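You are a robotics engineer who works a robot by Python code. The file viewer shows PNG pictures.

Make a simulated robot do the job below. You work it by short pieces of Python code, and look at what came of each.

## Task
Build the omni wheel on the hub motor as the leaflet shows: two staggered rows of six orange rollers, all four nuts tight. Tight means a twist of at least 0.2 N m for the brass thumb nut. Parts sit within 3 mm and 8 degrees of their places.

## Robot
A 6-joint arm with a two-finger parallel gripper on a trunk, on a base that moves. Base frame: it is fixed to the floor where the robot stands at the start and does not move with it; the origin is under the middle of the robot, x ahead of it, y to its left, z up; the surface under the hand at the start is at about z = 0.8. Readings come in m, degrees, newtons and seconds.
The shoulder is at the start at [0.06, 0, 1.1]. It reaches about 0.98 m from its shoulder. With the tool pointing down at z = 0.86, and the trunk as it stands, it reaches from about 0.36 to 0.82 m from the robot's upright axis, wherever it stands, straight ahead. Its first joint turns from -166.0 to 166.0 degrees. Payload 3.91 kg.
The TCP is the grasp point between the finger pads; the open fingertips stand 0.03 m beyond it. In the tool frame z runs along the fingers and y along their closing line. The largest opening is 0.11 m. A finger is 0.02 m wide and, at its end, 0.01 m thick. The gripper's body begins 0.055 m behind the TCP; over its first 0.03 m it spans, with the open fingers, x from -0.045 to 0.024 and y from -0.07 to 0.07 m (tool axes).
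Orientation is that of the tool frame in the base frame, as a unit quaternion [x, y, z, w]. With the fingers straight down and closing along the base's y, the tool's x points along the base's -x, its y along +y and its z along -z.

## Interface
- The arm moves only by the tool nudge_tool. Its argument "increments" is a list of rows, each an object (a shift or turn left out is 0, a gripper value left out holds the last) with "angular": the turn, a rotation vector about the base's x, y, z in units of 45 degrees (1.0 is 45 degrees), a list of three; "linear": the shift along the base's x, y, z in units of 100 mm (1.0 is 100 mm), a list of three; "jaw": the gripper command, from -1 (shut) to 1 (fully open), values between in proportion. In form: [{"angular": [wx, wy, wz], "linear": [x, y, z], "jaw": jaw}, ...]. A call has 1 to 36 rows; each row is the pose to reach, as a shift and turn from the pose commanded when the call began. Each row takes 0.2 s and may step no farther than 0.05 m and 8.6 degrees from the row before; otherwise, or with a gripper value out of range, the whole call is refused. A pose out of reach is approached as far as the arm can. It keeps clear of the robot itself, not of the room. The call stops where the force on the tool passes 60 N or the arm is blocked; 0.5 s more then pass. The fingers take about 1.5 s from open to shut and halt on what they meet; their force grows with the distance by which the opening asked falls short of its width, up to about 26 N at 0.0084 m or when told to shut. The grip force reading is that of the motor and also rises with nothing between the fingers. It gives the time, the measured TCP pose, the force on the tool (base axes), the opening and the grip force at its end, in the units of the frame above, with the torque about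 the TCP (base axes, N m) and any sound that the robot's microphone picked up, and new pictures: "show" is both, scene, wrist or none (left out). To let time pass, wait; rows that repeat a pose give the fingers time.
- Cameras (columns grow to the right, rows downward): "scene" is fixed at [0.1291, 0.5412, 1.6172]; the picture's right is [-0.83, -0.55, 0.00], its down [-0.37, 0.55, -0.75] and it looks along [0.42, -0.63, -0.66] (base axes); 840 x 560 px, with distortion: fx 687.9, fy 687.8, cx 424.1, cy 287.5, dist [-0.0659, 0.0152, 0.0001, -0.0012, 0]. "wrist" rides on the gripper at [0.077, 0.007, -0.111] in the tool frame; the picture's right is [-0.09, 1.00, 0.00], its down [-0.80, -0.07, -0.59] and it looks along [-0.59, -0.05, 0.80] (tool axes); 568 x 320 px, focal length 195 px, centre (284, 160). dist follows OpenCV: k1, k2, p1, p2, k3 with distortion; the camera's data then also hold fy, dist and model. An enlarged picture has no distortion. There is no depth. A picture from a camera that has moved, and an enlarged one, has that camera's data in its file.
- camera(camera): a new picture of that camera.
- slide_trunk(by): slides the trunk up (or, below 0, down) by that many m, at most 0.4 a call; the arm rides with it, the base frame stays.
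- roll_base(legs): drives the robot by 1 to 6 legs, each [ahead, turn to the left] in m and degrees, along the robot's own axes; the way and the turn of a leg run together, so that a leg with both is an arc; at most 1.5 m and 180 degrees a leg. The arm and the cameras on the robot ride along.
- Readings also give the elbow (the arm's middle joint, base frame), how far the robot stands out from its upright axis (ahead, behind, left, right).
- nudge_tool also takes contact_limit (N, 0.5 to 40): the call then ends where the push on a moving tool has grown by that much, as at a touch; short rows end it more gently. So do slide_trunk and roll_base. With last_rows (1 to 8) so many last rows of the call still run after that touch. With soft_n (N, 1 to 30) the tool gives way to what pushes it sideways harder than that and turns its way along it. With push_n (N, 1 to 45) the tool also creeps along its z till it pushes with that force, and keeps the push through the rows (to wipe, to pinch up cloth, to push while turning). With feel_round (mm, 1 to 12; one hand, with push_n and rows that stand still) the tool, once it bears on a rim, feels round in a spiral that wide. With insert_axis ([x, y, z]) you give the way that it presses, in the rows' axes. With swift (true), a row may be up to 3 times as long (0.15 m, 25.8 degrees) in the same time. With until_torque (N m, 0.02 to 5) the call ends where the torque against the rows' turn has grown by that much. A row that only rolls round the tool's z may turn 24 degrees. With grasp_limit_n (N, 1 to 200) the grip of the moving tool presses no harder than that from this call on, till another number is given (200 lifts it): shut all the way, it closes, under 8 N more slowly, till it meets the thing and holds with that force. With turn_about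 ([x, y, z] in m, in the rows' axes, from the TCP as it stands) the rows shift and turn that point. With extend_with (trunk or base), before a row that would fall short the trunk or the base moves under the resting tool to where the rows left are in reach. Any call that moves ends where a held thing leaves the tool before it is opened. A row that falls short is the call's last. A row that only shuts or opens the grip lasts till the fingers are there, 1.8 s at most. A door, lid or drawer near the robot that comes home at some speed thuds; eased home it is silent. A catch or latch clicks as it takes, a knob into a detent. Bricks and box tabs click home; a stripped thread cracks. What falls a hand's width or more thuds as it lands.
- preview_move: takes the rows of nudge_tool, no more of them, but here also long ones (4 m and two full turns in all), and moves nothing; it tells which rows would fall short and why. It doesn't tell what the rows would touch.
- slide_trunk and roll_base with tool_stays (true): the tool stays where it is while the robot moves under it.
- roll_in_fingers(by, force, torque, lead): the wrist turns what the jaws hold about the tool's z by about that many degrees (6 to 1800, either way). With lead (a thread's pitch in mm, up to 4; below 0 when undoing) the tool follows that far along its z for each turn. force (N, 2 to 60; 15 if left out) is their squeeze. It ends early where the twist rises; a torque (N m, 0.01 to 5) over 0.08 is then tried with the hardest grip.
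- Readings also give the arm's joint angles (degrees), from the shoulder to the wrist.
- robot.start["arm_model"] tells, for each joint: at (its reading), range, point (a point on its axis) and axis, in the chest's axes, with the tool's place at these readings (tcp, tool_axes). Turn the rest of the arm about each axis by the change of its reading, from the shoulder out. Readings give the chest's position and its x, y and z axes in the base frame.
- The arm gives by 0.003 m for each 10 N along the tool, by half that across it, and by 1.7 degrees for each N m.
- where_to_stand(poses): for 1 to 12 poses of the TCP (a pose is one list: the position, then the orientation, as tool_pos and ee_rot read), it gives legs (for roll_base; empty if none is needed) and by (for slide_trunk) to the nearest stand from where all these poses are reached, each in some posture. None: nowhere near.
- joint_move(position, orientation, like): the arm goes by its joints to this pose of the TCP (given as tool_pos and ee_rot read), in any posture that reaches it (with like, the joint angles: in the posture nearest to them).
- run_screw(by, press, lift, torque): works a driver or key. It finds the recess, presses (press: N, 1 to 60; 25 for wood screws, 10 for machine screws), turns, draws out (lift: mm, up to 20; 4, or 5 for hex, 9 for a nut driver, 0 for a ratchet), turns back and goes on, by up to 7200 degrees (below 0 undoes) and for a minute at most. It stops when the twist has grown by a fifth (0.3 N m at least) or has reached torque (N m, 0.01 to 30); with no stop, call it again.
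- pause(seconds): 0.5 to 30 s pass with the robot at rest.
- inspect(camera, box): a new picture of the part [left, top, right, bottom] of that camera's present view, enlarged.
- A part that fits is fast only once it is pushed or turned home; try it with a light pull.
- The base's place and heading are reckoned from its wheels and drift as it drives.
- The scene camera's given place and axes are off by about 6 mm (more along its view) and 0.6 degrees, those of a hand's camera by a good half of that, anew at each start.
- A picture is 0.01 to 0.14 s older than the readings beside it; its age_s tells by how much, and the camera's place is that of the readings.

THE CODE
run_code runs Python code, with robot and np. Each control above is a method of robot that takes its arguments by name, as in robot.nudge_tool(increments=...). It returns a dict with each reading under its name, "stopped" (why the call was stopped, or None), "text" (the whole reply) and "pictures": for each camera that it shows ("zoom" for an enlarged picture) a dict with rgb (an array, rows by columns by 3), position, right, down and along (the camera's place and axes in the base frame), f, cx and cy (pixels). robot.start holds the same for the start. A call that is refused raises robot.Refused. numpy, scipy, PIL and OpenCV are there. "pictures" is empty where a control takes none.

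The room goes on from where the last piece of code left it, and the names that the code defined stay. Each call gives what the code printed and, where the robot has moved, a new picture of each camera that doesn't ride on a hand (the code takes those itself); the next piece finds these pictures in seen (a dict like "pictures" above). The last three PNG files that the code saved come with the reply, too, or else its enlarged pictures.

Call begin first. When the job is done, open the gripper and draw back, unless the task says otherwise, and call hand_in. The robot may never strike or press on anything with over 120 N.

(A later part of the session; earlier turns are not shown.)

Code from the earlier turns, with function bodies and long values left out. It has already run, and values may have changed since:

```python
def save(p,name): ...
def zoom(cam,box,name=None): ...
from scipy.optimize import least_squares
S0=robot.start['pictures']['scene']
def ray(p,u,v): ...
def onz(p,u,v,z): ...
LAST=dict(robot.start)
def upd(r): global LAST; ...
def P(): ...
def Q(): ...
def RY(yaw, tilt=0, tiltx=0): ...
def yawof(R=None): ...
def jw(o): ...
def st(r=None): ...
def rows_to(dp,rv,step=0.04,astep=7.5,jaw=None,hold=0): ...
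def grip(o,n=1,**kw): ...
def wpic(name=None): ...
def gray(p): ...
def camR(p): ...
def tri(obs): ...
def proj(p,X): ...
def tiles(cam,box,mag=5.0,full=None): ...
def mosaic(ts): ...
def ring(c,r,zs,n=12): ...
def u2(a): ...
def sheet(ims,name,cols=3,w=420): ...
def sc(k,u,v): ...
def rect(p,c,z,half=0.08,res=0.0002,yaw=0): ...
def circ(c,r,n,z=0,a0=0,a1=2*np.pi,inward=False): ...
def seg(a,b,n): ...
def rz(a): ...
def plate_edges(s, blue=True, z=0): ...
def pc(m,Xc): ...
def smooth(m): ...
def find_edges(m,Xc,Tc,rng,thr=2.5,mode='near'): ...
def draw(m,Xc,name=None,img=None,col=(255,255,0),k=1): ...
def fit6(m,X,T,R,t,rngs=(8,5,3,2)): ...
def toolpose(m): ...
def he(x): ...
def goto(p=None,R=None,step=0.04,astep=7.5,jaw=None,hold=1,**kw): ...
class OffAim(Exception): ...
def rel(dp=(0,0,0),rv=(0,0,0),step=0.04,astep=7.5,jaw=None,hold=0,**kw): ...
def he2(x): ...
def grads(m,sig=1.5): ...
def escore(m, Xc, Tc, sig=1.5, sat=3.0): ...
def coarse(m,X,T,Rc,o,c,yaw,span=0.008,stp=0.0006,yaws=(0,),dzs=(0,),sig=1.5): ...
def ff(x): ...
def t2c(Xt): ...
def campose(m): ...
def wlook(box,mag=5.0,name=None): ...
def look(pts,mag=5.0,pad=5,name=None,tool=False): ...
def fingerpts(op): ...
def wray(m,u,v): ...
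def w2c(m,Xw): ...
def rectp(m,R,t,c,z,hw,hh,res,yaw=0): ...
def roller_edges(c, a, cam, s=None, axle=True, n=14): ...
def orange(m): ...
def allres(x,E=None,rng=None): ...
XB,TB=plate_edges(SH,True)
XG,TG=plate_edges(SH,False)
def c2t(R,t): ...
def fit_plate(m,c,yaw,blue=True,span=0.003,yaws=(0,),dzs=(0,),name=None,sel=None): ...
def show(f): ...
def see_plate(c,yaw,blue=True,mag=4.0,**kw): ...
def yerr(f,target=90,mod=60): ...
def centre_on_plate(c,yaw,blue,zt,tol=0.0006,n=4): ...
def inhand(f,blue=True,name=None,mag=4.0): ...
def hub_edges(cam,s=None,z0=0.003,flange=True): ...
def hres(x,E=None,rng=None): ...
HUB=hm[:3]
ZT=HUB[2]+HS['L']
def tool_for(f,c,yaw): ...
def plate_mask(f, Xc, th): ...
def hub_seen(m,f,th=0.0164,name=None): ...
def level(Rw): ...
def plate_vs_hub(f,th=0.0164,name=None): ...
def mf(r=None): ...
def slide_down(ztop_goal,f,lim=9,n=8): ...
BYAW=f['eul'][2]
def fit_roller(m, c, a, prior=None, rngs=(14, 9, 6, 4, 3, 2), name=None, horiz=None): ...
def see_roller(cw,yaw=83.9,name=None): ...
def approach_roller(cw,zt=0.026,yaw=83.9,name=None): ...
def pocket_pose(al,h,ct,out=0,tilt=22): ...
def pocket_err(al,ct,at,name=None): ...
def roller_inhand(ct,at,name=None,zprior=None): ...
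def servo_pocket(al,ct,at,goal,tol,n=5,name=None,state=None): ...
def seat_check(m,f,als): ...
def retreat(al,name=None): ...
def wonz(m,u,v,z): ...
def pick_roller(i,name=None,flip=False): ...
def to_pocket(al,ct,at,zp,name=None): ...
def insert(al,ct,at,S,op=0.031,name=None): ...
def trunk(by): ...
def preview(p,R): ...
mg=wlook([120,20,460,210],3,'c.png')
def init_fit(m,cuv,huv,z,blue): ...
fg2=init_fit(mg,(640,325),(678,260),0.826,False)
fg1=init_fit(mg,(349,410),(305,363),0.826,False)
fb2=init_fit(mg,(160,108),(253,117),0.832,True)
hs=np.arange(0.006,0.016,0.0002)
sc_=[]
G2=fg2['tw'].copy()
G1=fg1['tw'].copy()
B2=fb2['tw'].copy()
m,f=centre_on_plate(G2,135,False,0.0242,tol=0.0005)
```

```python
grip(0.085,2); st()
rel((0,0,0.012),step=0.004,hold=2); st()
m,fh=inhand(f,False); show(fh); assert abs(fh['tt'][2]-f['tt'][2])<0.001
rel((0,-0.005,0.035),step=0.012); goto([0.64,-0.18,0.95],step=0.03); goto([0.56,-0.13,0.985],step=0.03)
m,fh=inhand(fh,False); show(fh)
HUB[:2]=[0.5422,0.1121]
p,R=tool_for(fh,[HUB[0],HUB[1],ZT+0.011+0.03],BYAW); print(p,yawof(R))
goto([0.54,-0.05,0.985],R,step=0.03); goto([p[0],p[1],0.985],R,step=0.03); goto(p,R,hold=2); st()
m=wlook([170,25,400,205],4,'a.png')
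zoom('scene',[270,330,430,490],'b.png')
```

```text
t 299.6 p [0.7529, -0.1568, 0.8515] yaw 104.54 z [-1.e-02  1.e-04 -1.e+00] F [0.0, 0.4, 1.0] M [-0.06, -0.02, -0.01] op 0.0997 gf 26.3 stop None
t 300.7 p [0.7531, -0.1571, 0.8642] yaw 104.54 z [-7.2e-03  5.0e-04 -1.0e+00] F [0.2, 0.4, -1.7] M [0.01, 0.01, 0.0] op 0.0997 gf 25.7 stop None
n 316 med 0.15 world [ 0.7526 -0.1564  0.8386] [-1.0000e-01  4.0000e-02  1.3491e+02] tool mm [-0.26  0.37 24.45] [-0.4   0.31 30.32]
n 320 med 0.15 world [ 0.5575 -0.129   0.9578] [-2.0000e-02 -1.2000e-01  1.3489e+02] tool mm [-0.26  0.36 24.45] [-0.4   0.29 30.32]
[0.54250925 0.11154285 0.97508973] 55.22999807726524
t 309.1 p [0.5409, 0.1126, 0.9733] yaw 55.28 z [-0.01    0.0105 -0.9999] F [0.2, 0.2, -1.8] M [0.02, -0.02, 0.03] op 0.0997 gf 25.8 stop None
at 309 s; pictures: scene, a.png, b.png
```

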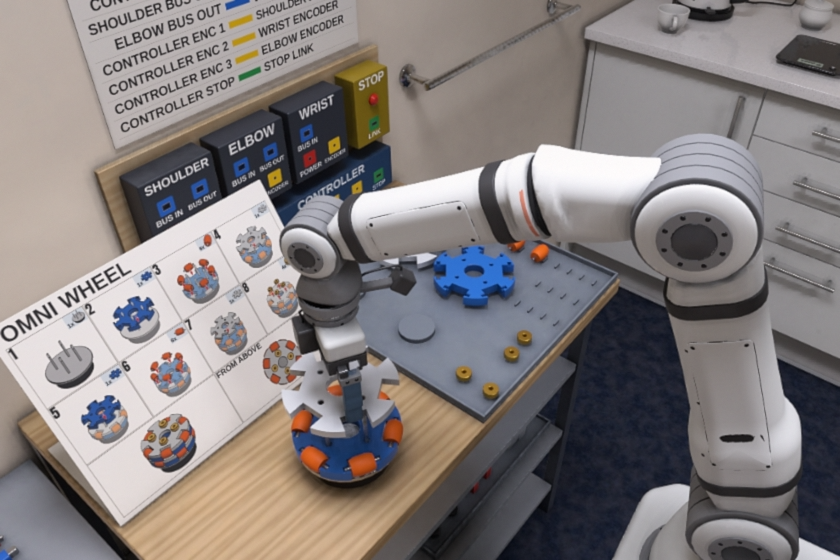

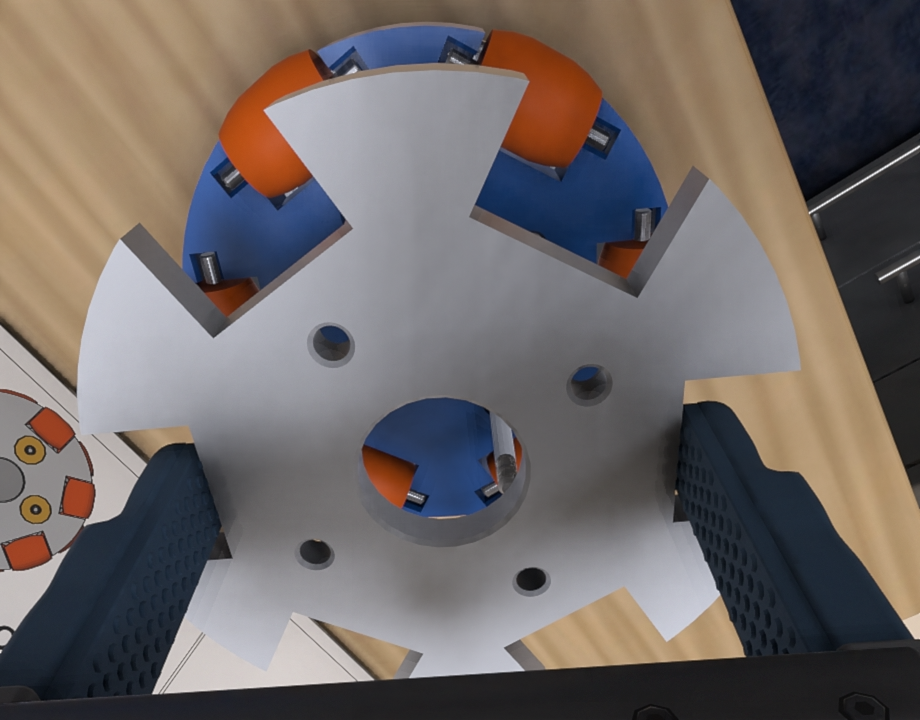

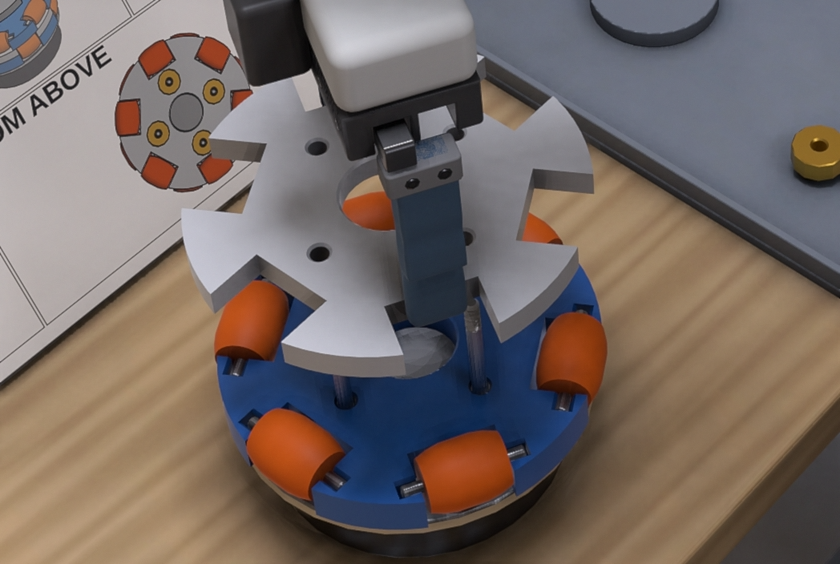

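```python
def notch_edges():
    Ps=[];Ts=[]
    for k in range(6):
        R=rz(60*k)
        for sg in(-1,1):
            for a,b,n in[((.060,sg*.0185,0),(.060,sg*.025,0),3),((.068,sg*.0185,0),(.068,sg*.025,0),3),((.0605,sg*.0254,0),(.0675,sg*.0254,0),4)]:
                p,t=seg(a,b,n);Ps.append(R.apply(p));Ts.append(R.apply(t))
    return np.vstack(Ps),np.vstack(Ts)
XN,TN=notch_edges(); XBN,TBN=np.vstack([XB,XN]),np.vstack([TB,TN])
def lower_seen(m,f,th,c0,yaw,lblue,name=None):
    Rc,o=campose(m);X_,T_=(XBN,TBN) if lblue else (XG,TG);R=rz(yaw)
    Xc=Rc.inv().apply(R.apply(X_)+c0-o);vis=plate_mask(f,Xc,th);X_,T_=X_[vis],T_[vis]
    sco,c,_=coarse(m,X_,T_,Rc,o,np.array(c0),yaw,0.0025,0.0004,dzs=(-.001,0,.001),sig=1.0)
    for rng in(4,3,2):
        Xc=Rc.inv().apply(R.apply(X_)+c-o);q,n,ok=find_edges(m,Xc,(Rc.inv()*R).apply(T_),rng,thr=5)
        s=least_squares(lambda d:np.r_[((pc(m,Xc+Rc.inv().apply(d))-q)*n).sum(1)[ok],(c[2]+d[2]-c0[2])/0.001],np.zeros(3),loss='cauchy',f_scale=.5,x_scale=1e-3);c=c+s.x
    if name: draw(m,Xc+Rc.inv().apply(s.x),name,col=(255,0,0))
    return c,ok.sum(),np.median(abs(s.fun))
def plate_vs_lower(f,th,c0,lyaw,lblue,goal_yaw,name=None):
    m,f=inhand(f,th>0.015); m=wlook([200,25,370,175],5)
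    c,n,med=lower_seen(m,f,th,c0,lyaw,lblue,name); Rc,o=campose(m); pw=o+Rc.apply(f['t']); Rw=Rc*f['R']
    e=level(Rw); e[2]=(goal_yaw-Rw.as_euler('xyz',degrees=True)[2]+90)%180-90
    d=c-pw; gap=-d[2]-th-(ZT-c0[2])
    print('lower',c.round(4),n,round(med,2),'d mm',(d*1000).round(2),'by readings',((c0-pw)*1000).round(2),'rot',e.round(2),'gap %.1f'%(gap*1000))
    assert n>35 and abs(e[2])<3
    return d,e,gap,f
def align_plate(f,th,c0,lyaw,lblue,goal_yaw,name=None):
    for i in range(6):
        d,e,gap,f=plate_vs_lower(f,th,c0,lyaw,lblue,goal_yaw,name)
        if gap<0.007 and np.abs(d[:2]).max()<0.0005 and np.abs(e).max()<0.4: break
        dz=-(gap-0.012) if gap>0.016 else -max(gap-0.005,0)
        rel((d[0]*0.75,d[1]*0.75,dz),np.where(abs(e)>0.25,e*0.5,0),step=0.01,hold=2)
    return d,e,gap,f
BL=np.array([0.5424,0.1121,0.8588])
d,e,gap,fh=align_plate(fh,0.011,BL,BYAW,True,BYAW,'a.png')
```

```text
lower [0.5418 0.1121 0.8586] 149 0.29 d mm [  1.58  -2.51 -90.55] by readings [  2.15  -2.55 -90.39] rot [-0.3  -0.24 -0.03] gap 28.7
lower [0.5417 0.1117 0.8585] 99 0.19 d mm [  0.49  -0.14 -73.54] by readings [  1.16   0.26 -73.27] rot [-0.14 -0.25 -0.05] gap 11.7
lower [0.5418 0.1115 0.8585] 90 0.18 d mm [ -0.4   -0.35 -66.87] by readings [  0.16   0.22 -66.55] rot [-0.21 -0.16 -0.07] gap 5.0
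at 311 s; pictures: scene, a.png
```

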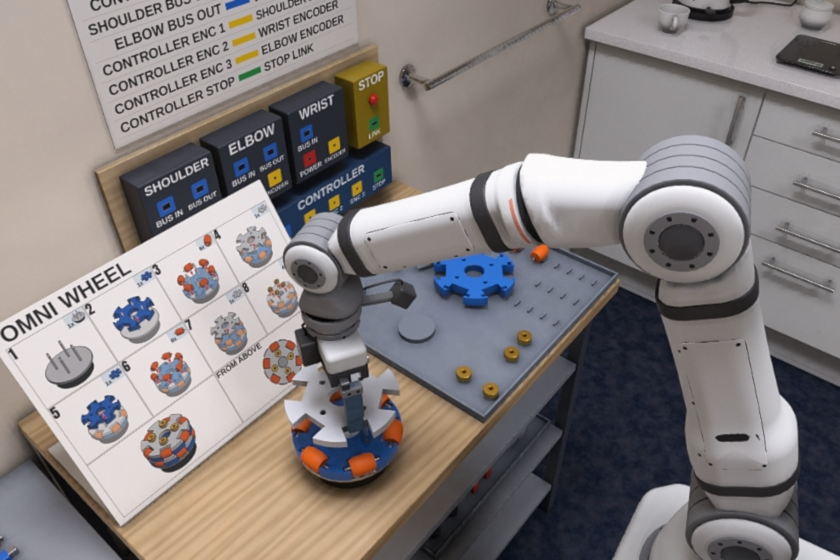

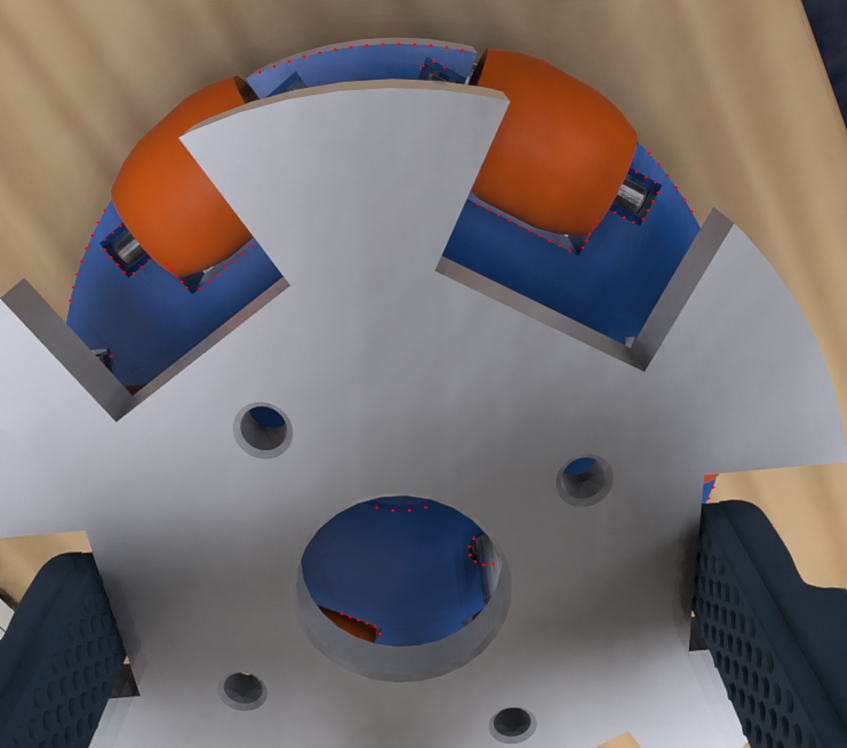

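```python
def thread_on():
    for i in range(3):
        r=rel((0,0,-0.006),step=0.0015,hold=2,contact_limit=5); st(); print(mf())
        if r['stopped']: break
def lower_to(ztop,f,lim=8):
    for i in range(4):
        left=P()[2]-f['tt'][2]-ztop
        if left<0.001: break
        r=rel((0,0,-min(left,0.05)),step=0.002,hold=2,contact_limit=lim); st(); print(mf())
        if not r['stopped'] or np.linalg.norm(mf()-[0,0,-2])>5: break
thread_on()
m,f=inhand(fh,False); show(f)
if not LAST['stopped']:
    lower_to(BL[2]+0.011+0.014,fh)
m,f=inhand(fh,False); show(f); save(m,'a.png')
zoom('scene',[280,370,420,490],'b.png')
```

```text
t 312.1 p [0.5415, 0.1113, 0.9429] yaw 55.44 z [-0.0101  0.0105 -0.9999] F [0.5, -0.5, -1.3] M [0.0, 0.01, 0.01] op 0.0997 gf 26.6 stop None
[-0.09  0.03 -1.29]
t 313.6 p [0.5419, 0.109, 0.9376] yaw 55.44 z [-0.0083  0.0115 -0.9999] F [0.4, 0.8, -1.1] M [-0.01, -0.02, 0.02] op 0.0997 gf 25.9 stop None
[ 0.16  0.57 -1.75]
t 315.0 p [0.5418, 0.1104, 0.9314] yaw 55.44 z [-0.0101  0.0105 -0.9999] F [-0.7, -0.3, -0.5] M [0.0, 0.01, -0.03] op 0.0997 gf 25.8 stop None
[-0.3   0.38 -1.93]
n 317 med 0.13 world [0.5421 0.1117 0.9077] [ 0.29 -0.22 85.63] tool mm [-0.27  0.37 24.46] [-0.36  0.31 30.32]
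t 318.0 p [0.5443, 0.1111, 0.9079] yaw 55.44 z [-0.0101  0.0105 -0.9999] F [-0.7, 0.9, -2.1] M [0.0, 0.01, -0.07] op 0.0997 gf 26.3 stop None
[-0.49 -0.14 -1.88]
n 306 med 0.13 world [0.5433 0.1124 0.8836] [ 0.27 -0.15 85.65] tool mm [-0.27  0.36 24.46] [-0.38  0.29 30.31]
at 318 s; pictures: scene, a.png, b.png
```

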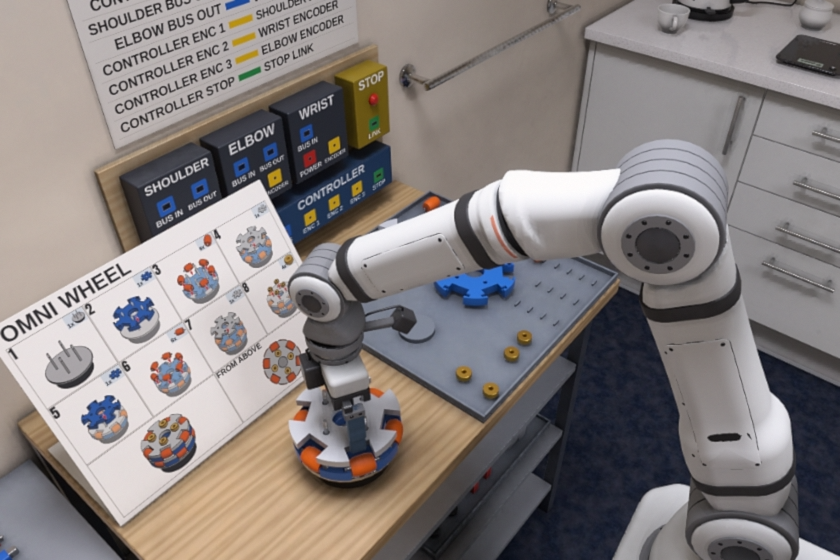

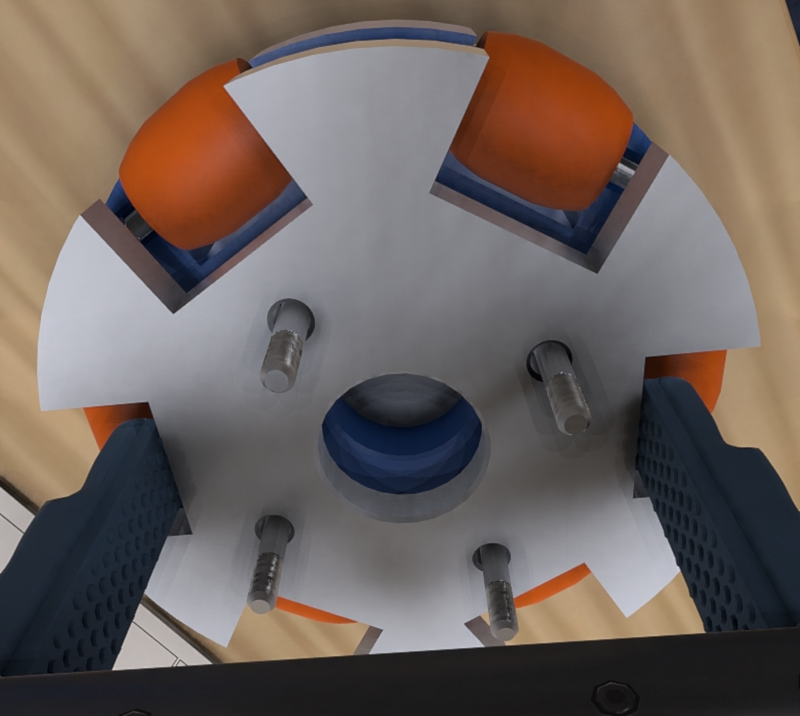

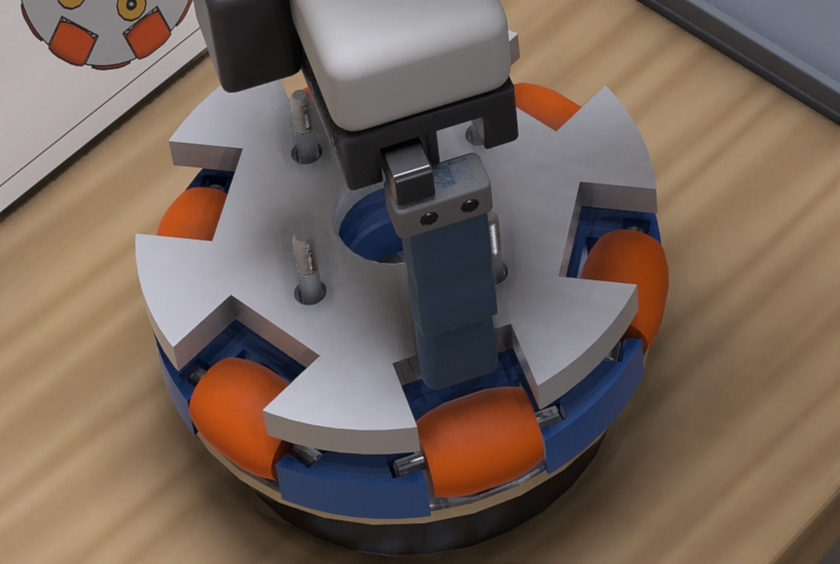

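```python
r=rel((0,0,-0.0088),step=0.001,hold=2,contact_limit=4); st(); print(mf())
m,f=inhand(fh,False); show(f)
zoom('scene',[280,370,420,490],'a.png')
```

```text
t 320.4 p [0.5422, 0.1107, 0.8986] yaw 55.44 z [-0.0101  0.0105 -0.9999] F [0.1, 0.4, -2.2] M [-0.04, 0.04, -0.03] op 0.0997 gf 26.5 stop None
[-0.25  0.16 -1.75]
n 305 med 0.13 world [0.5423 0.1122 0.8745] [ 0.18 -0.2  85.6 ] tool mm [-0.27  0.36 24.47] [-0.37  0.29 30.32]
at 320 s; pictures: scene, a.png
```

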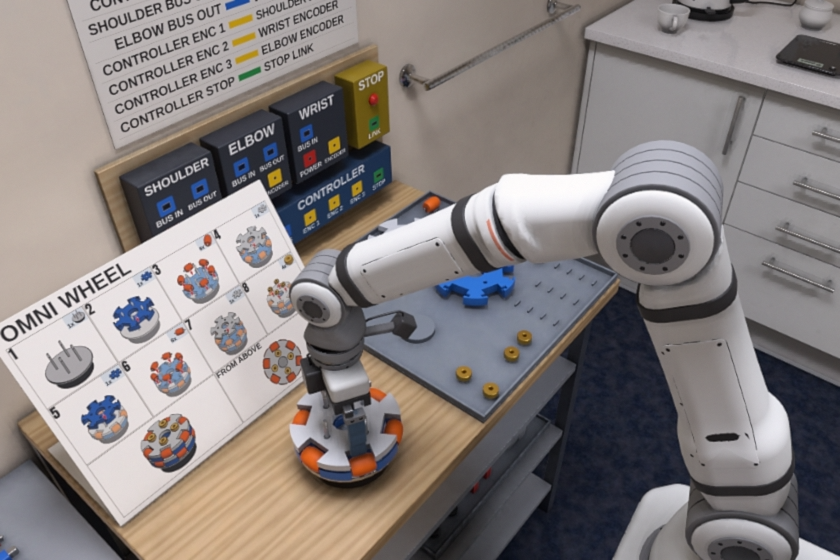

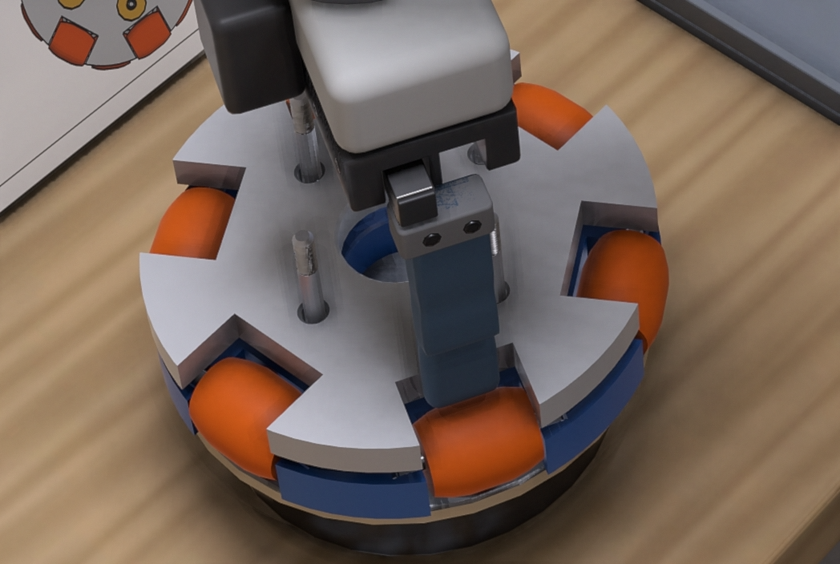

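```python
grip(0.104,2); st()
rel((0,0,0.015),step=0.005,contact_limit=6); grip(0.11)
goto([0.535,0.10,0.965],step=0.03,hold=2)
GL=BL+[0,0,0.011]
m,f=see_plate(GL,BYAW,False,dzs=(0,.002,.004)); show(f); save(m,'a.png')
zoom('scene',[280,370,420,490],'b.png')
```

```text
t 321.2 p [0.5424, 0.1109, 0.8987] yaw 55.28 z [-0.0082  0.007  -0.9999] F [-0.2, 0.0, -0.3] M [0.01, 0.02, 0.02] op 0.1035 gf 0.0 stop None
n 357 med 0.11 world [0.5422 0.112  0.8695] [ 4.000e-02 -5.000e-02  8.542e+01] tool mm [-14.48  -1.99  94.43] [-0.52  0.33 30.16]
at 324 s; pictures: scene, a.png, b.png
```

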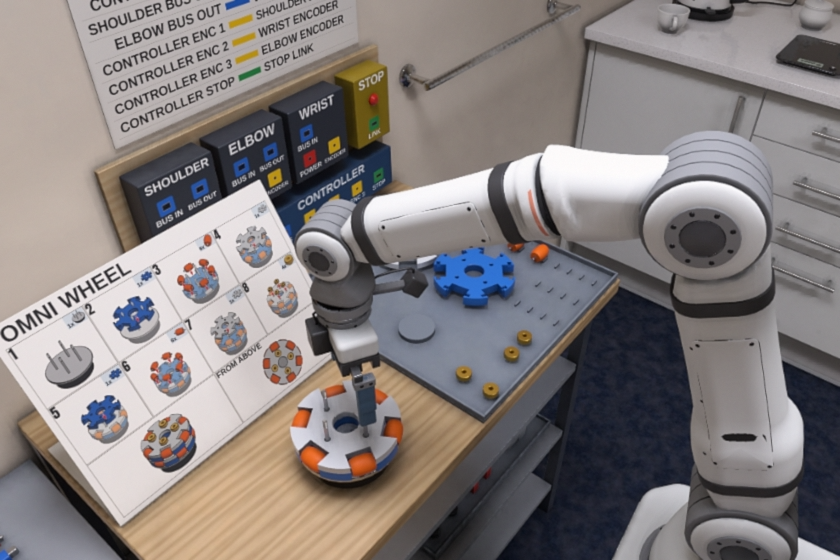

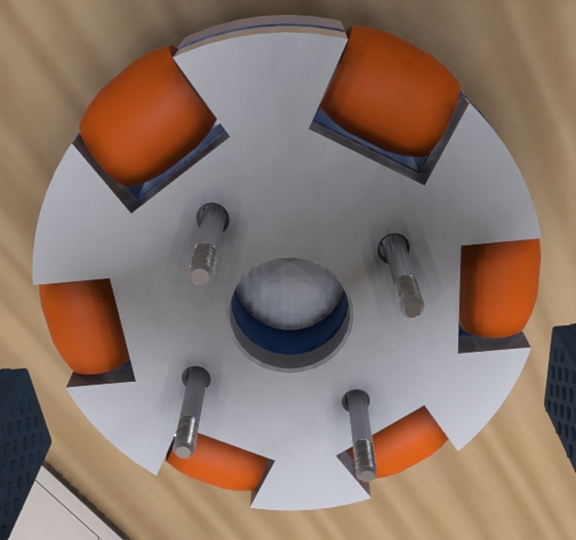

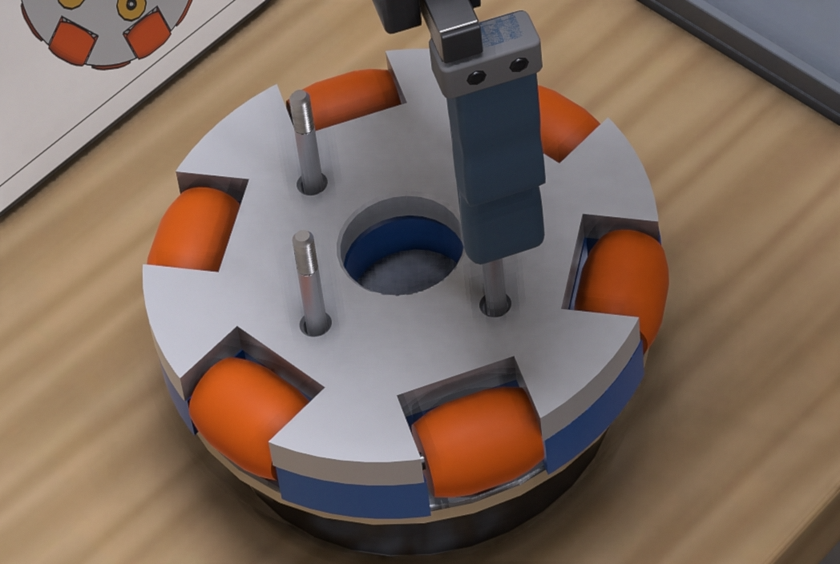

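```python
GL=np.array([0.5423,0.1121,0.8696])
goto([0.53,0.05,0.985]); goto([B2[0],B2[1],0.95],RY(2)); goto([B2[0],B2[1],0.878],step=0.025,hold=2); st()
m,f=see_plate(B2,151.95); show(f); assert f['n']>230
m,f=centre_on_plate(f['tw'],151.95,True,0.036)
r=rel((0,0,-0.018),step=0.005,hold=2,contact_limit=6); st(); assert not r['stopped']
m,f=centre_on_plate(f['tw'],151.95,True,0.018); save(m,'a.png')
grip(0.085,2); st()
rel((0,0,0.012),step=0.004,hold=2); st()
m,fh=inhand(f,True); show(fh); assert abs(fh['tt'][2]-f['tt'][2])<0.001
goto([B2[0],B2[1],0.94],step=0.02)
p,R=tool_for(fh,[HUB[0],HUB[1],ZT+0.0164+0.03],BYAW+90); print(p,yawof(R))
goto([0.54,-0.1,0.985],R,step=0.03); goto([p[0],p[1],0.985],R,step=0.03); goto(p,R,hold=2); st()
d,e,gap,fh=align_plate(fh,0.0164,GL,BYAW,False,BYAW+90,'b.png')
zoom('scene',[270,340,430,490],'c.png')
```

```text
t 328.3 p [0.5774, -0.2991, 0.8776] yaw 2.29 z [ 0.0038  0.0081 -1.    ] F [-0.3, 0.0, -0.3] M [0.02, -0.04, -0.01] op 0.1097 gf 0.1 stop None
n 299 med 0.13 world [ 0.5803 -0.3003  0.8313] [1.0000e-02 6.0000e-02 1.5195e+02] tool mm [-2.22 -2.44 46.14] [5.1000e-01 1.1000e-01 1.4966e+02]
n 298 med 0.13 world [ 0.5803 -0.3003  0.8313] [1.0000e-02 5.0000e-02 1.5195e+02] tool mm [-2.22 -2.45 46.14] [5.1000e-01 1.0000e-01 1.4966e+02]
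n 290 med 0.14 world [ 0.5803 -0.2995  0.8321] [-6.0000e-02 -0.0000e+00  1.5189e+02] tool mm [ 0.63  0.06 35.43] [5.3000e-01 1.2000e-01 1.5017e+02]
n 291 med 0.12 world [ 0.5803 -0.3003  0.832 ] [-2.000e-02 -2.000e-02  1.519e+02] tool mm [-1.000e-02  7.000e-01  3.623e+01] [5.1000e-01 7.0000e-02 1.5017e+02]
n 291 med 0.14 world [ 0.5802 -0.3003  0.832 ] [-3.0000e-02 -1.0000e-02  1.5189e+02] tool mm [1.000e-02 6.500e-01 3.619e+01] [5.0000e-01 8.0000e-02 1.5016e+02]
t 332.0 p [0.5803, -0.3009, 0.8499] yaw 1.83 z [ 0.0018  0.01   -0.9999] F [0.5, 0.1, 1.3] M [-0.01, 0.05, -0.01] op 0.1097 gf 0.1 stop None
n 276 med 0.16 world [ 0.5797 -0.3004  0.8321] [-0.0000e+00 -8.0000e-02  1.5197e+02] tool mm [-0.02  0.04 17.19] [5.4000e-01 8.0000e-02 1.5016e+02]
n 280 med 0.13 world [ 0.5804 -0.2996  0.832 ] [1.0000e-02 8.0000e-02 1.5196e+02] tool mm [ 0.16  0.05 17.96] [5.2000e-01 1.0000e-01 1.4965e+02]
t 333.7 p [0.5799, -0.2996, 0.8499] yaw 2.41 z [ 0.0038  0.0081 -1.    ] F [0.3, -1.0, -0.2] M [-0.03, -0.01, -0.01] op 0.0999 gf 25.6 stop None
t 334.8 p [0.5806, -0.3002, 0.8623] yaw 2.41 z [ 0.0018  0.008  -1.    ] F [0.4, -0.5, -3.2] M [-0.01, 0.0, 0.0] op 0.0999 gf 26.5 stop None
n 268 med 0.16 world [ 0.5795 -0.2993  0.8446] [ 1.0000e-02 -1.0000e-01  1.5205e+02] tool mm [ 0.36  0.4  17.76] [5.1000e-01 8.0000e-02 1.4971e+02]
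[0.54270768 0.11173061 0.97380423] 25.840580900757278
t 340.8 p [0.541, 0.1135, 0.9725] yaw 25.77 z [-3.000e-04  1.020e-02 -9.999e-01] F [0.2, 0.2, -2.0] M [0.02, -0.01, 0.0] op 0.0999 gf 25.2 stop None
lower [0.5426 0.112  0.8697] 89 0.26 d mm [  2.05  -1.44 -84.8 ] by readings [  1.71  -1.37 -84.87] rot [-0.03  0.04  0.17] gap 28.4
lower [0.5422 0.1121 0.8703] 80 0.21 d mm [  0.61  -0.49 -68.98] by readings [  0.73  -0.48 -69.63] rot [ 0.03 -0.03  0.13] gap 12.5
lower [0.5421 0.113  0.8698] 72 0.2 d mm [  0.91  -0.12 -61.53] by readings [  1.12  -1.04 -61.77] rot [ 0.02 -0.03  0.12] gap 5.1
lower [0.5426 0.1122 0.8696] 75 0.4 d mm [ -0.32  -0.61 -61.66] by readings [ -0.61  -0.7  -61.64] rot [-0.04 -0.    0.22] gap 5.2
lower [0.5418 0.1118 0.87  ] 74 0.39 d mm [ -1.18   0.07 -61.46] by readings [ -0.7    0.41 -61.9 ] rot [ 0.07 -0.04  0.24] gap 5.0
lower [0.5424 0.112  0.8692] 73 0.37 d mm [ 2.600e-01 -6.000e-02 -6.096e+01] by readings [ 1.300e-01  2.000e-02 -6.055e+01] rot [-0.   -0.01  0.19] gap 4.5
at 345 s; pictures: scene, a.png, b.png, c.png
```

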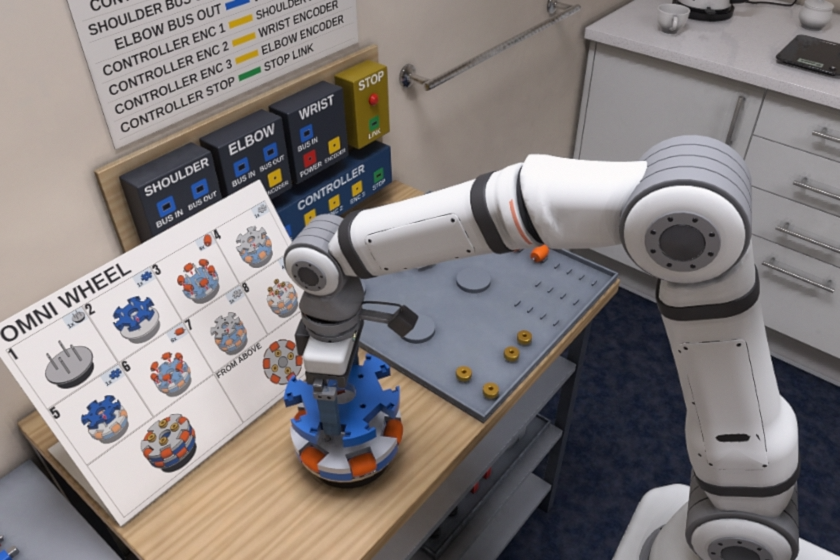

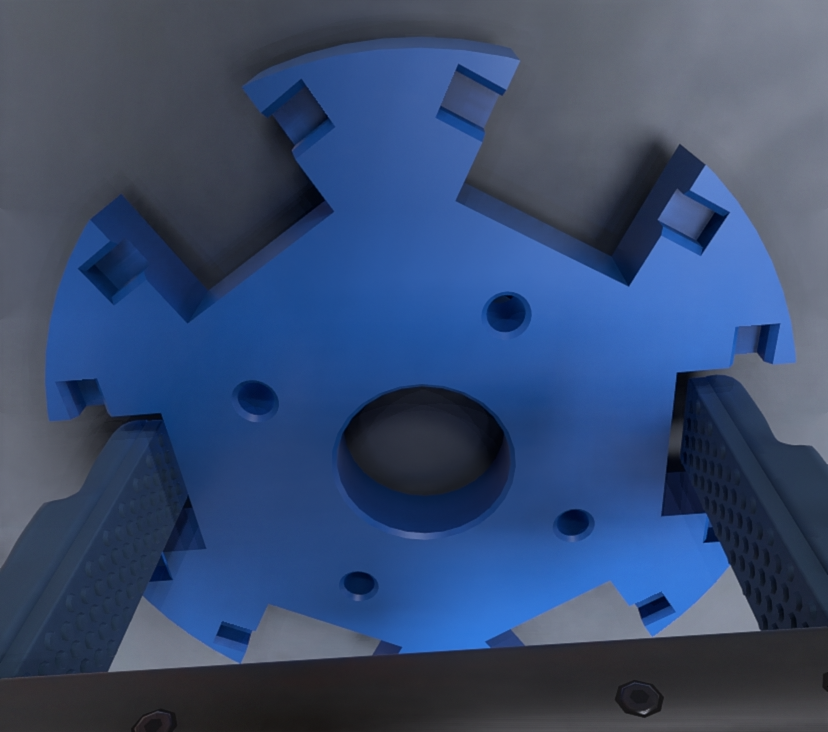

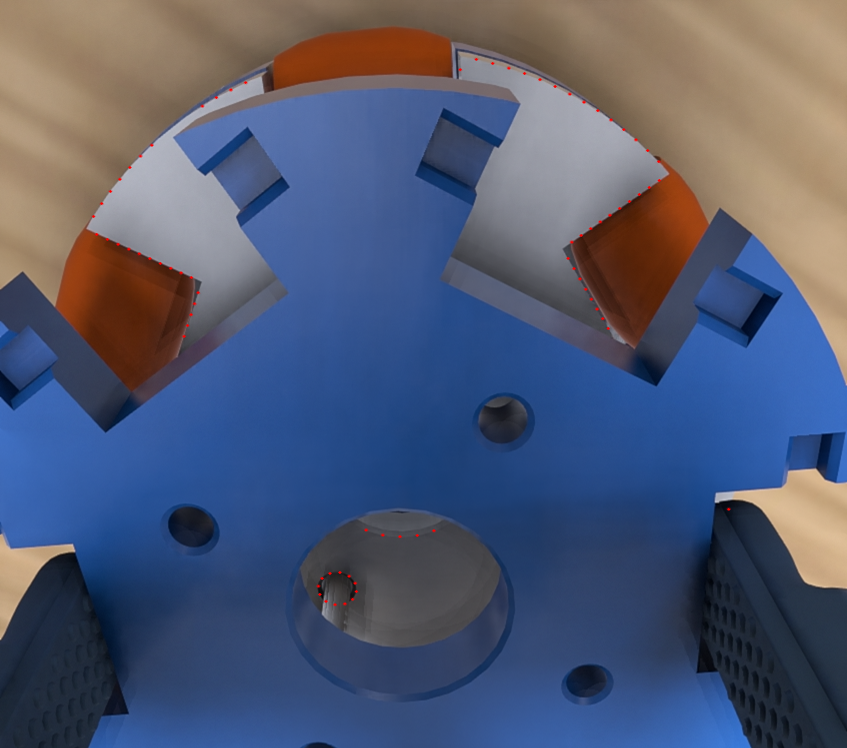

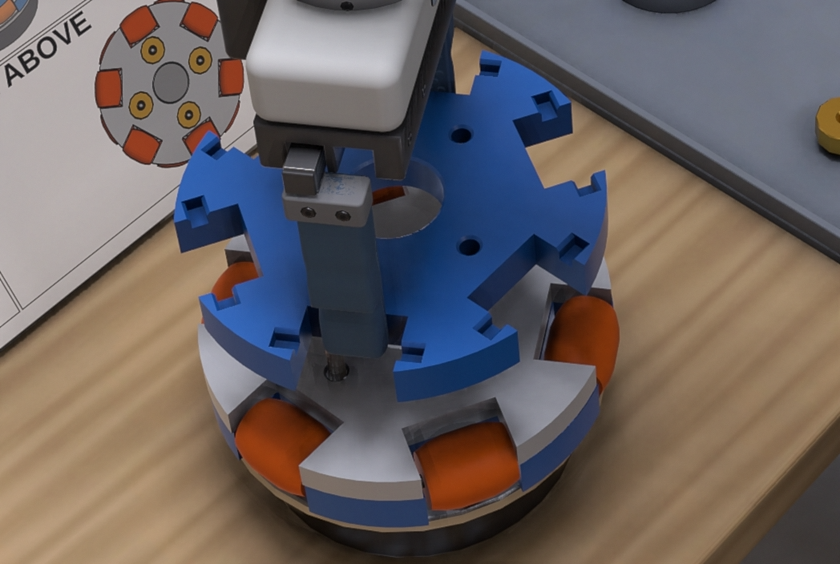

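```python
thread_on()
m,f=inhand(fh,True); show(f)
if not LAST['stopped']:
    slide_down(GL[2]+0.0164,fh,lim=8)
m,f=inhand(fh,True); show(f); save(m,'a.png')
zoom('scene',[280,360,420,490],'b.png')
```

```text
t 345.9 p [0.5425, 0.1087, 0.9418] yaw 25.77 z [-0.0022  0.0097 -1.    ] F [0.4, 0.3, -3.0] M [0.0, 0.0, -0.01] op 0.0999 gf 26.3 stop None
[-0.71 -0.04 -2.42]
t 347.3 p [0.5423, 0.1101, 0.9369] yaw 25.77 z [-0.0022  0.0097 -1.    ] F [0.0, -0.7, -2.4] M [-0.02, 0.02, 0.02] op 0.0999 gf 26.3 stop None
[-0.25  0.02 -2.97]
t 348.7 p [0.5428, 0.111, 0.931] yaw 25.77 z [-3.000e-04  1.020e-02 -9.999e-01] F [0.1, 0.1, -3.1] M [-0.04, 0.0, 0.02] op 0.0999 gf 26.2 stop None
[ 0.01  0.17 -1.95]
n 276 med 0.22 world [0.5425 0.1118 0.9125] [2.0000e-02 2.0000e-02 1.7533e+02] tool mm [ 0.32  0.39 17.84] [5.3000e-01 1.3000e-01 1.4969e+02]
t 351.7 p [0.5427, 0.1109, 0.908] yaw 25.77 z [-0.0027  0.0117 -0.9999] F [-0.5, -0.2, -3.0] M [0.0, 0.01, -0.02] op 0.0999 gf 26.0 stop None
left 4.2 [-0.36  2.77 -1.93]
t 354.4 p [0.5436, 0.1104, 0.9046] yaw 25.77 z [-0.0022  0.0097 -1.    ] F [0.8, 0.3, -1.5] M [0.0, 0.0, -0.01] op 0.0999 gf 25.9 stop stopped in row 11: the force on the tool changed by as much as was asked; the commanded pose now lies on the row's line, as far along as the tool got
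left 0.8 [ 0.8  0.3 -1.5]
n 264 med 0.19 world [0.5421 0.1114 0.8864] [-5.0000e-02 -7.0000e-02  1.7548e+02] tool mm [ 0.31  0.39 17.85] [5.1000e-01 1.0000e-01 1.4969e+02]
at 354 s; pictures: scene, a.png, b.png
```

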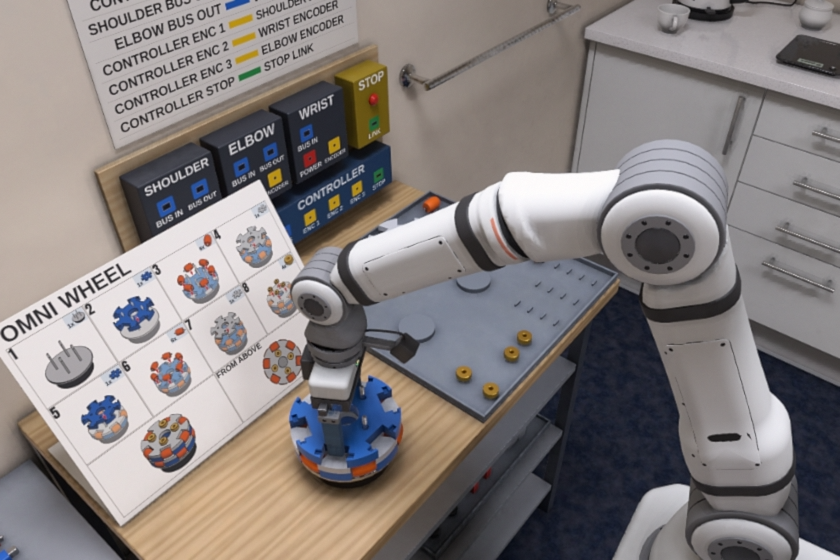

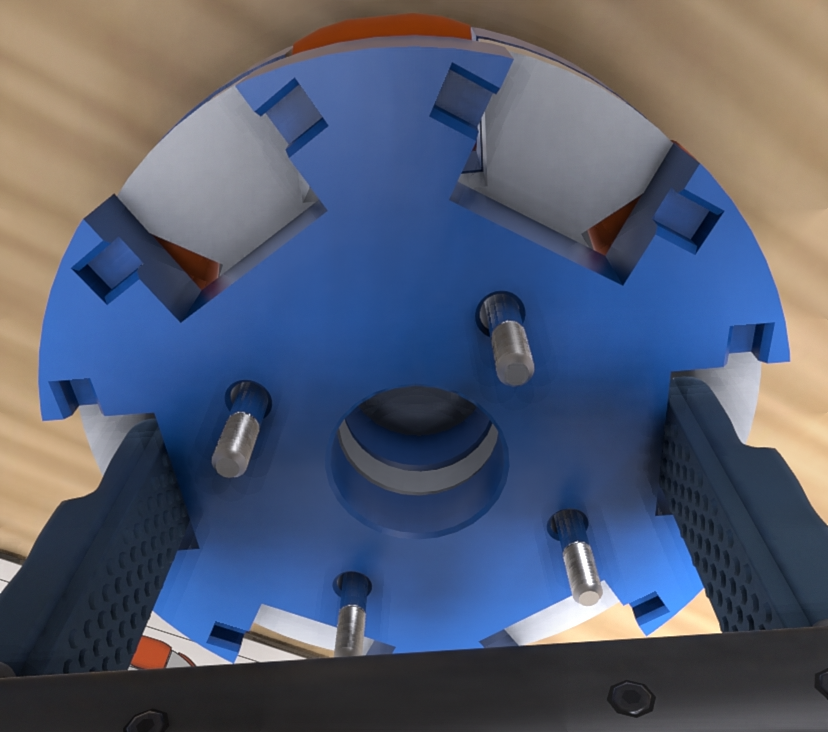

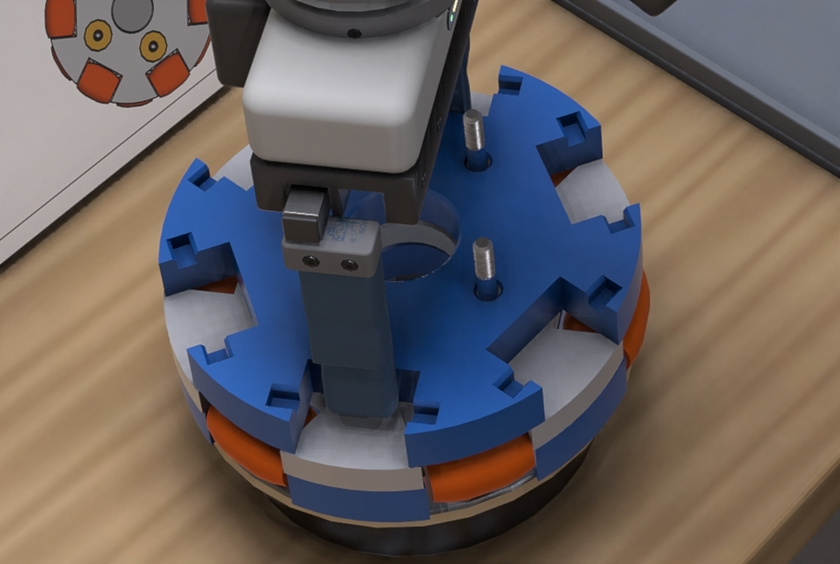

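```python
grip(0.11); st()
rel((0,0,0.02),step=0.005,contact_limit=8)
goto([0.53,0.106,0.975],step=0.03,hold=2)
BL1=BL.copy(); BYAW1=BYAW
m,f=see_plate(GL+[0,0,0.0164],BYAW+90); show(f); save(m,'a.png')
BL=np.array([0.5423,0.1120,0.886]); BYAW=f['eul'][2]
def retreat(al,name=None):
    r=rel(-0.024*Q().apply([0,0,1]),step=0.004,contact_limit=5); assert not r['stopped']
    rel((0,0,0.012),hold=1)
    m=look(ring(BL+np.r_[0.064*u2(al),0],0.035,[BL[2]-.005,BL[2]+0.01]),6,name=name)
    rel((0,0,0.985-P()[2]))
    return m
ct,at,zp=pick_roller(6)
al=55.5
ct,at,S=to_pocket(al,ct,at,zp,'b.png')
```

```text
t 355.2 p [0.5418, 0.1122, 0.9039] yaw 25.77 z [-0.0022  0.0097 -1.    ] F [0.0, -0.1, 0.6] M [0.0, -0.02, -0.01] op 0.1099 gf 0.0 stop None
n 305 med 0.15 world [0.5416 0.113  0.8854] [-5.0000e-02 -1.0000e-02  1.7549e+02] tool mm [-14.88  -3.22  88.83] [5.6000e-01 1.4000e-01 1.4972e+02]
roller n 57 med 0.36 world [ 0.5113 -0.4258  0.8192] yaw 83.9 tool mm [ 0.5   0.58 54.07] [ 1.     0.003 -0.002]
roller n 57 med 0.37 world [ 0.5103 -0.4261  0.819 ] yaw 83.9 tool mm [-0.68  0.8  37.39] [ 1.     0.003 -0.003]
roller n 53 med 0.40 world [ 0.51   -0.425   0.8185] yaw 84.0 tool mm [-0.08  1.25 26.61] [ 1.     0.003 -0.002]
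roller n 54 med 0.40 world [ 0.5104 -0.4254  0.819 ] yaw 83.9 tool mm [-0.7   0.32 26.36] [ 1.     0.003 -0.003]
t 366.5 p [0.511, -0.4253, 0.8443] yaw -95.84 z [ 0.0027 -0.003  -1.    ] F [-0.5, 0.1, 0.1] M [-0.02, -0.01, 0.01] op 0.0243 gf 9.4 stop None
in hand n 45 med 0.73 [-0.68  0.46 26.2 ] [-0.15  0.04]
[-23.3, 34.9, 0.0, 74.1, -11.7, 89.7, 59.7]
t 374.7 p [0.5848, 0.1774, 0.9288] yaw -34.40 z [-0.2092 -0.3113 -0.927 ] F [0.1, 0.3, -1.0] M [0.0, -0.01, 0.01] op 0.0243 gf 9.0 stop None
in hand n 43 med 0.22 [-0.86  0.39 26.55] [0.05 0.01]
  plate n 249 med 0.19 roller rad,tan,h mm [ 4.45  0.94 21.88] yaw 0.11 pitch -0.15 F [0.  0.2 0.2]
at 375 s; pictures: scene, a.png, b.png
```

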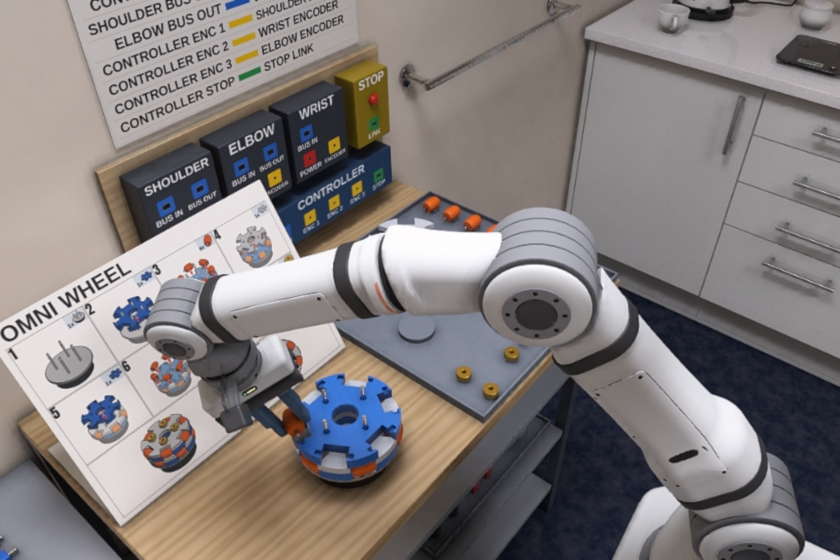

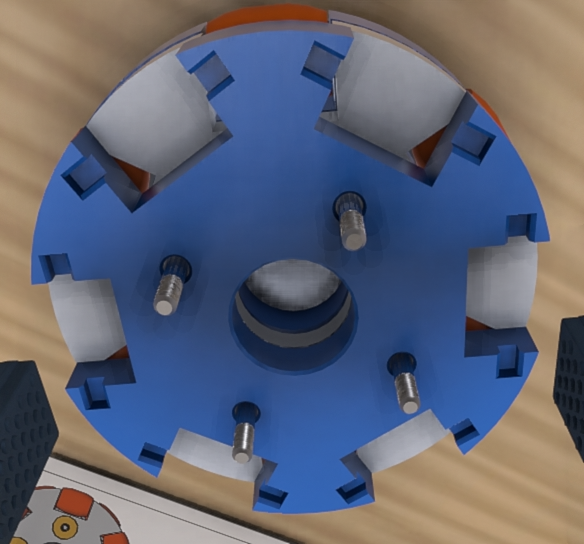

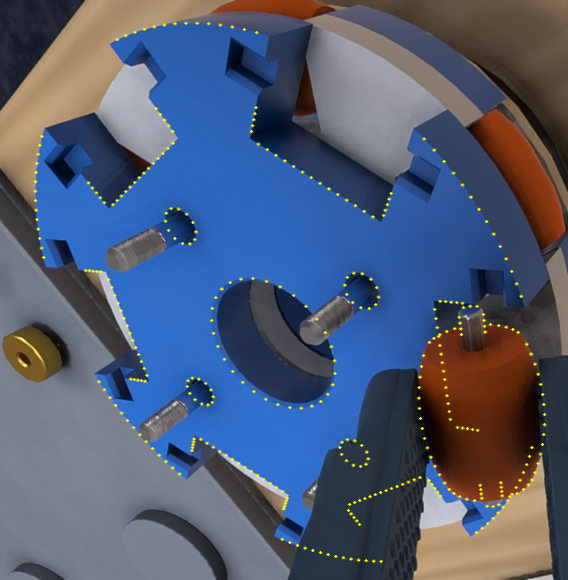

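```python
m7=insert(al,ct,at,S,name='a.png')
ct,at,zp=pick_roller(7)
al=355.5
goto([0.55,-0.15,0.985],RY(-10))
ct,at,S=to_pocket(al,ct,at,zp,'b.png')
```

```text
plate n 245 med 0.18 roller rad,tan,h mm [ 8.800e-01 -1.000e-02  1.501e+01] yaw 0.11 pitch -0.12 F [ 0.3 -0.4 -0.6]
  plate n 249 med 0.16 roller rad,tan,h mm [0.43 0.28 8.15] yaw 0.13 pitch -0.09 F [ 0.2 -0.3 -0.2]
  plate n 264 med 0.16 roller rad,tan,h mm [ 0.67 -0.08  2.  ] yaw 0.10 pitch -0.06 F [ 0.  -0.4 -0.4]
in hand n 31 med 0.41 [-0.93  0.55 26.57] [ 1.63 -0.01]
t 379.9 p [0.5837, 0.1744, 0.9096] yaw -34.40 z [-0.2092 -0.3113 -0.927 ] F [1.0, -0.5, 0.2] M [-0.02, 0.03, -0.01] op 0.0312 gf 0.0 stop None
roller n 55 med 0.40 world [ 0.5621 -0.4304  0.8187] yaw 83.8 tool mm [ 0.68  1.46 52.12] [ 1.     0.002 -0.003]
roller n 55 med 0.37 world [ 0.5623 -0.4305  0.8184] yaw 83.6 tool mm [-0.07  0.43 37.97] [ 1.     0.007 -0.004]
roller n 49 med 0.48 world [ 0.5627 -0.431   0.8186] yaw 84.1 tool mm [-1.42  0.57 27.66] [ 1.    -0.002 -0.005]
roller n 48 med 0.31 world [ 0.5625 -0.4307  0.8189] yaw 83.9 tool mm [ 0.27  0.72 25.1 ] [ 1.     0.001 -0.004]
roller n 51 med 0.46 world [ 0.5625 -0.4308  0.8188] yaw 83.6 tool mm [ 0.3   0.36 25.63] [ 1.     0.008 -0.005]
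t 392.7 p [0.562, -0.4326, 0.8443] yaw -96.00 z [ 0.0039 -0.0073 -1.    ] F [-1.4, -0.8, 0.4] M [0.03, 0.05, 0.03] op 0.0242 gf 9.8 stop None
in hand n 45 med 0.43 [ 0.55  0.5  26.05] [-0.15  0.  ]
[-8.9, 39.8, 0.0, 65.8, 5.3, 96.0, -77.3]
t 402.8 p [0.6187, 0.1071, 0.9284] yaw 85.78 z [-0.3779  0.035  -0.9252] F [0.5, -0.4, 0.0] M [0.0, -0.01, -0.02] op 0.0243 gf 10.1 stop None
in hand n 43 med 0.41 [ 0.58  0.45 26.32] [ 0.01 -0.03]
  plate n 272 med 0.17 roller rad,tan,h mm [ 4.16  1.02 20.65] yaw 0.10 pitch 0.27 F [ 0.  -0.1 -0.9]
at 403 s; pictures: scene, a.png, b.png
```

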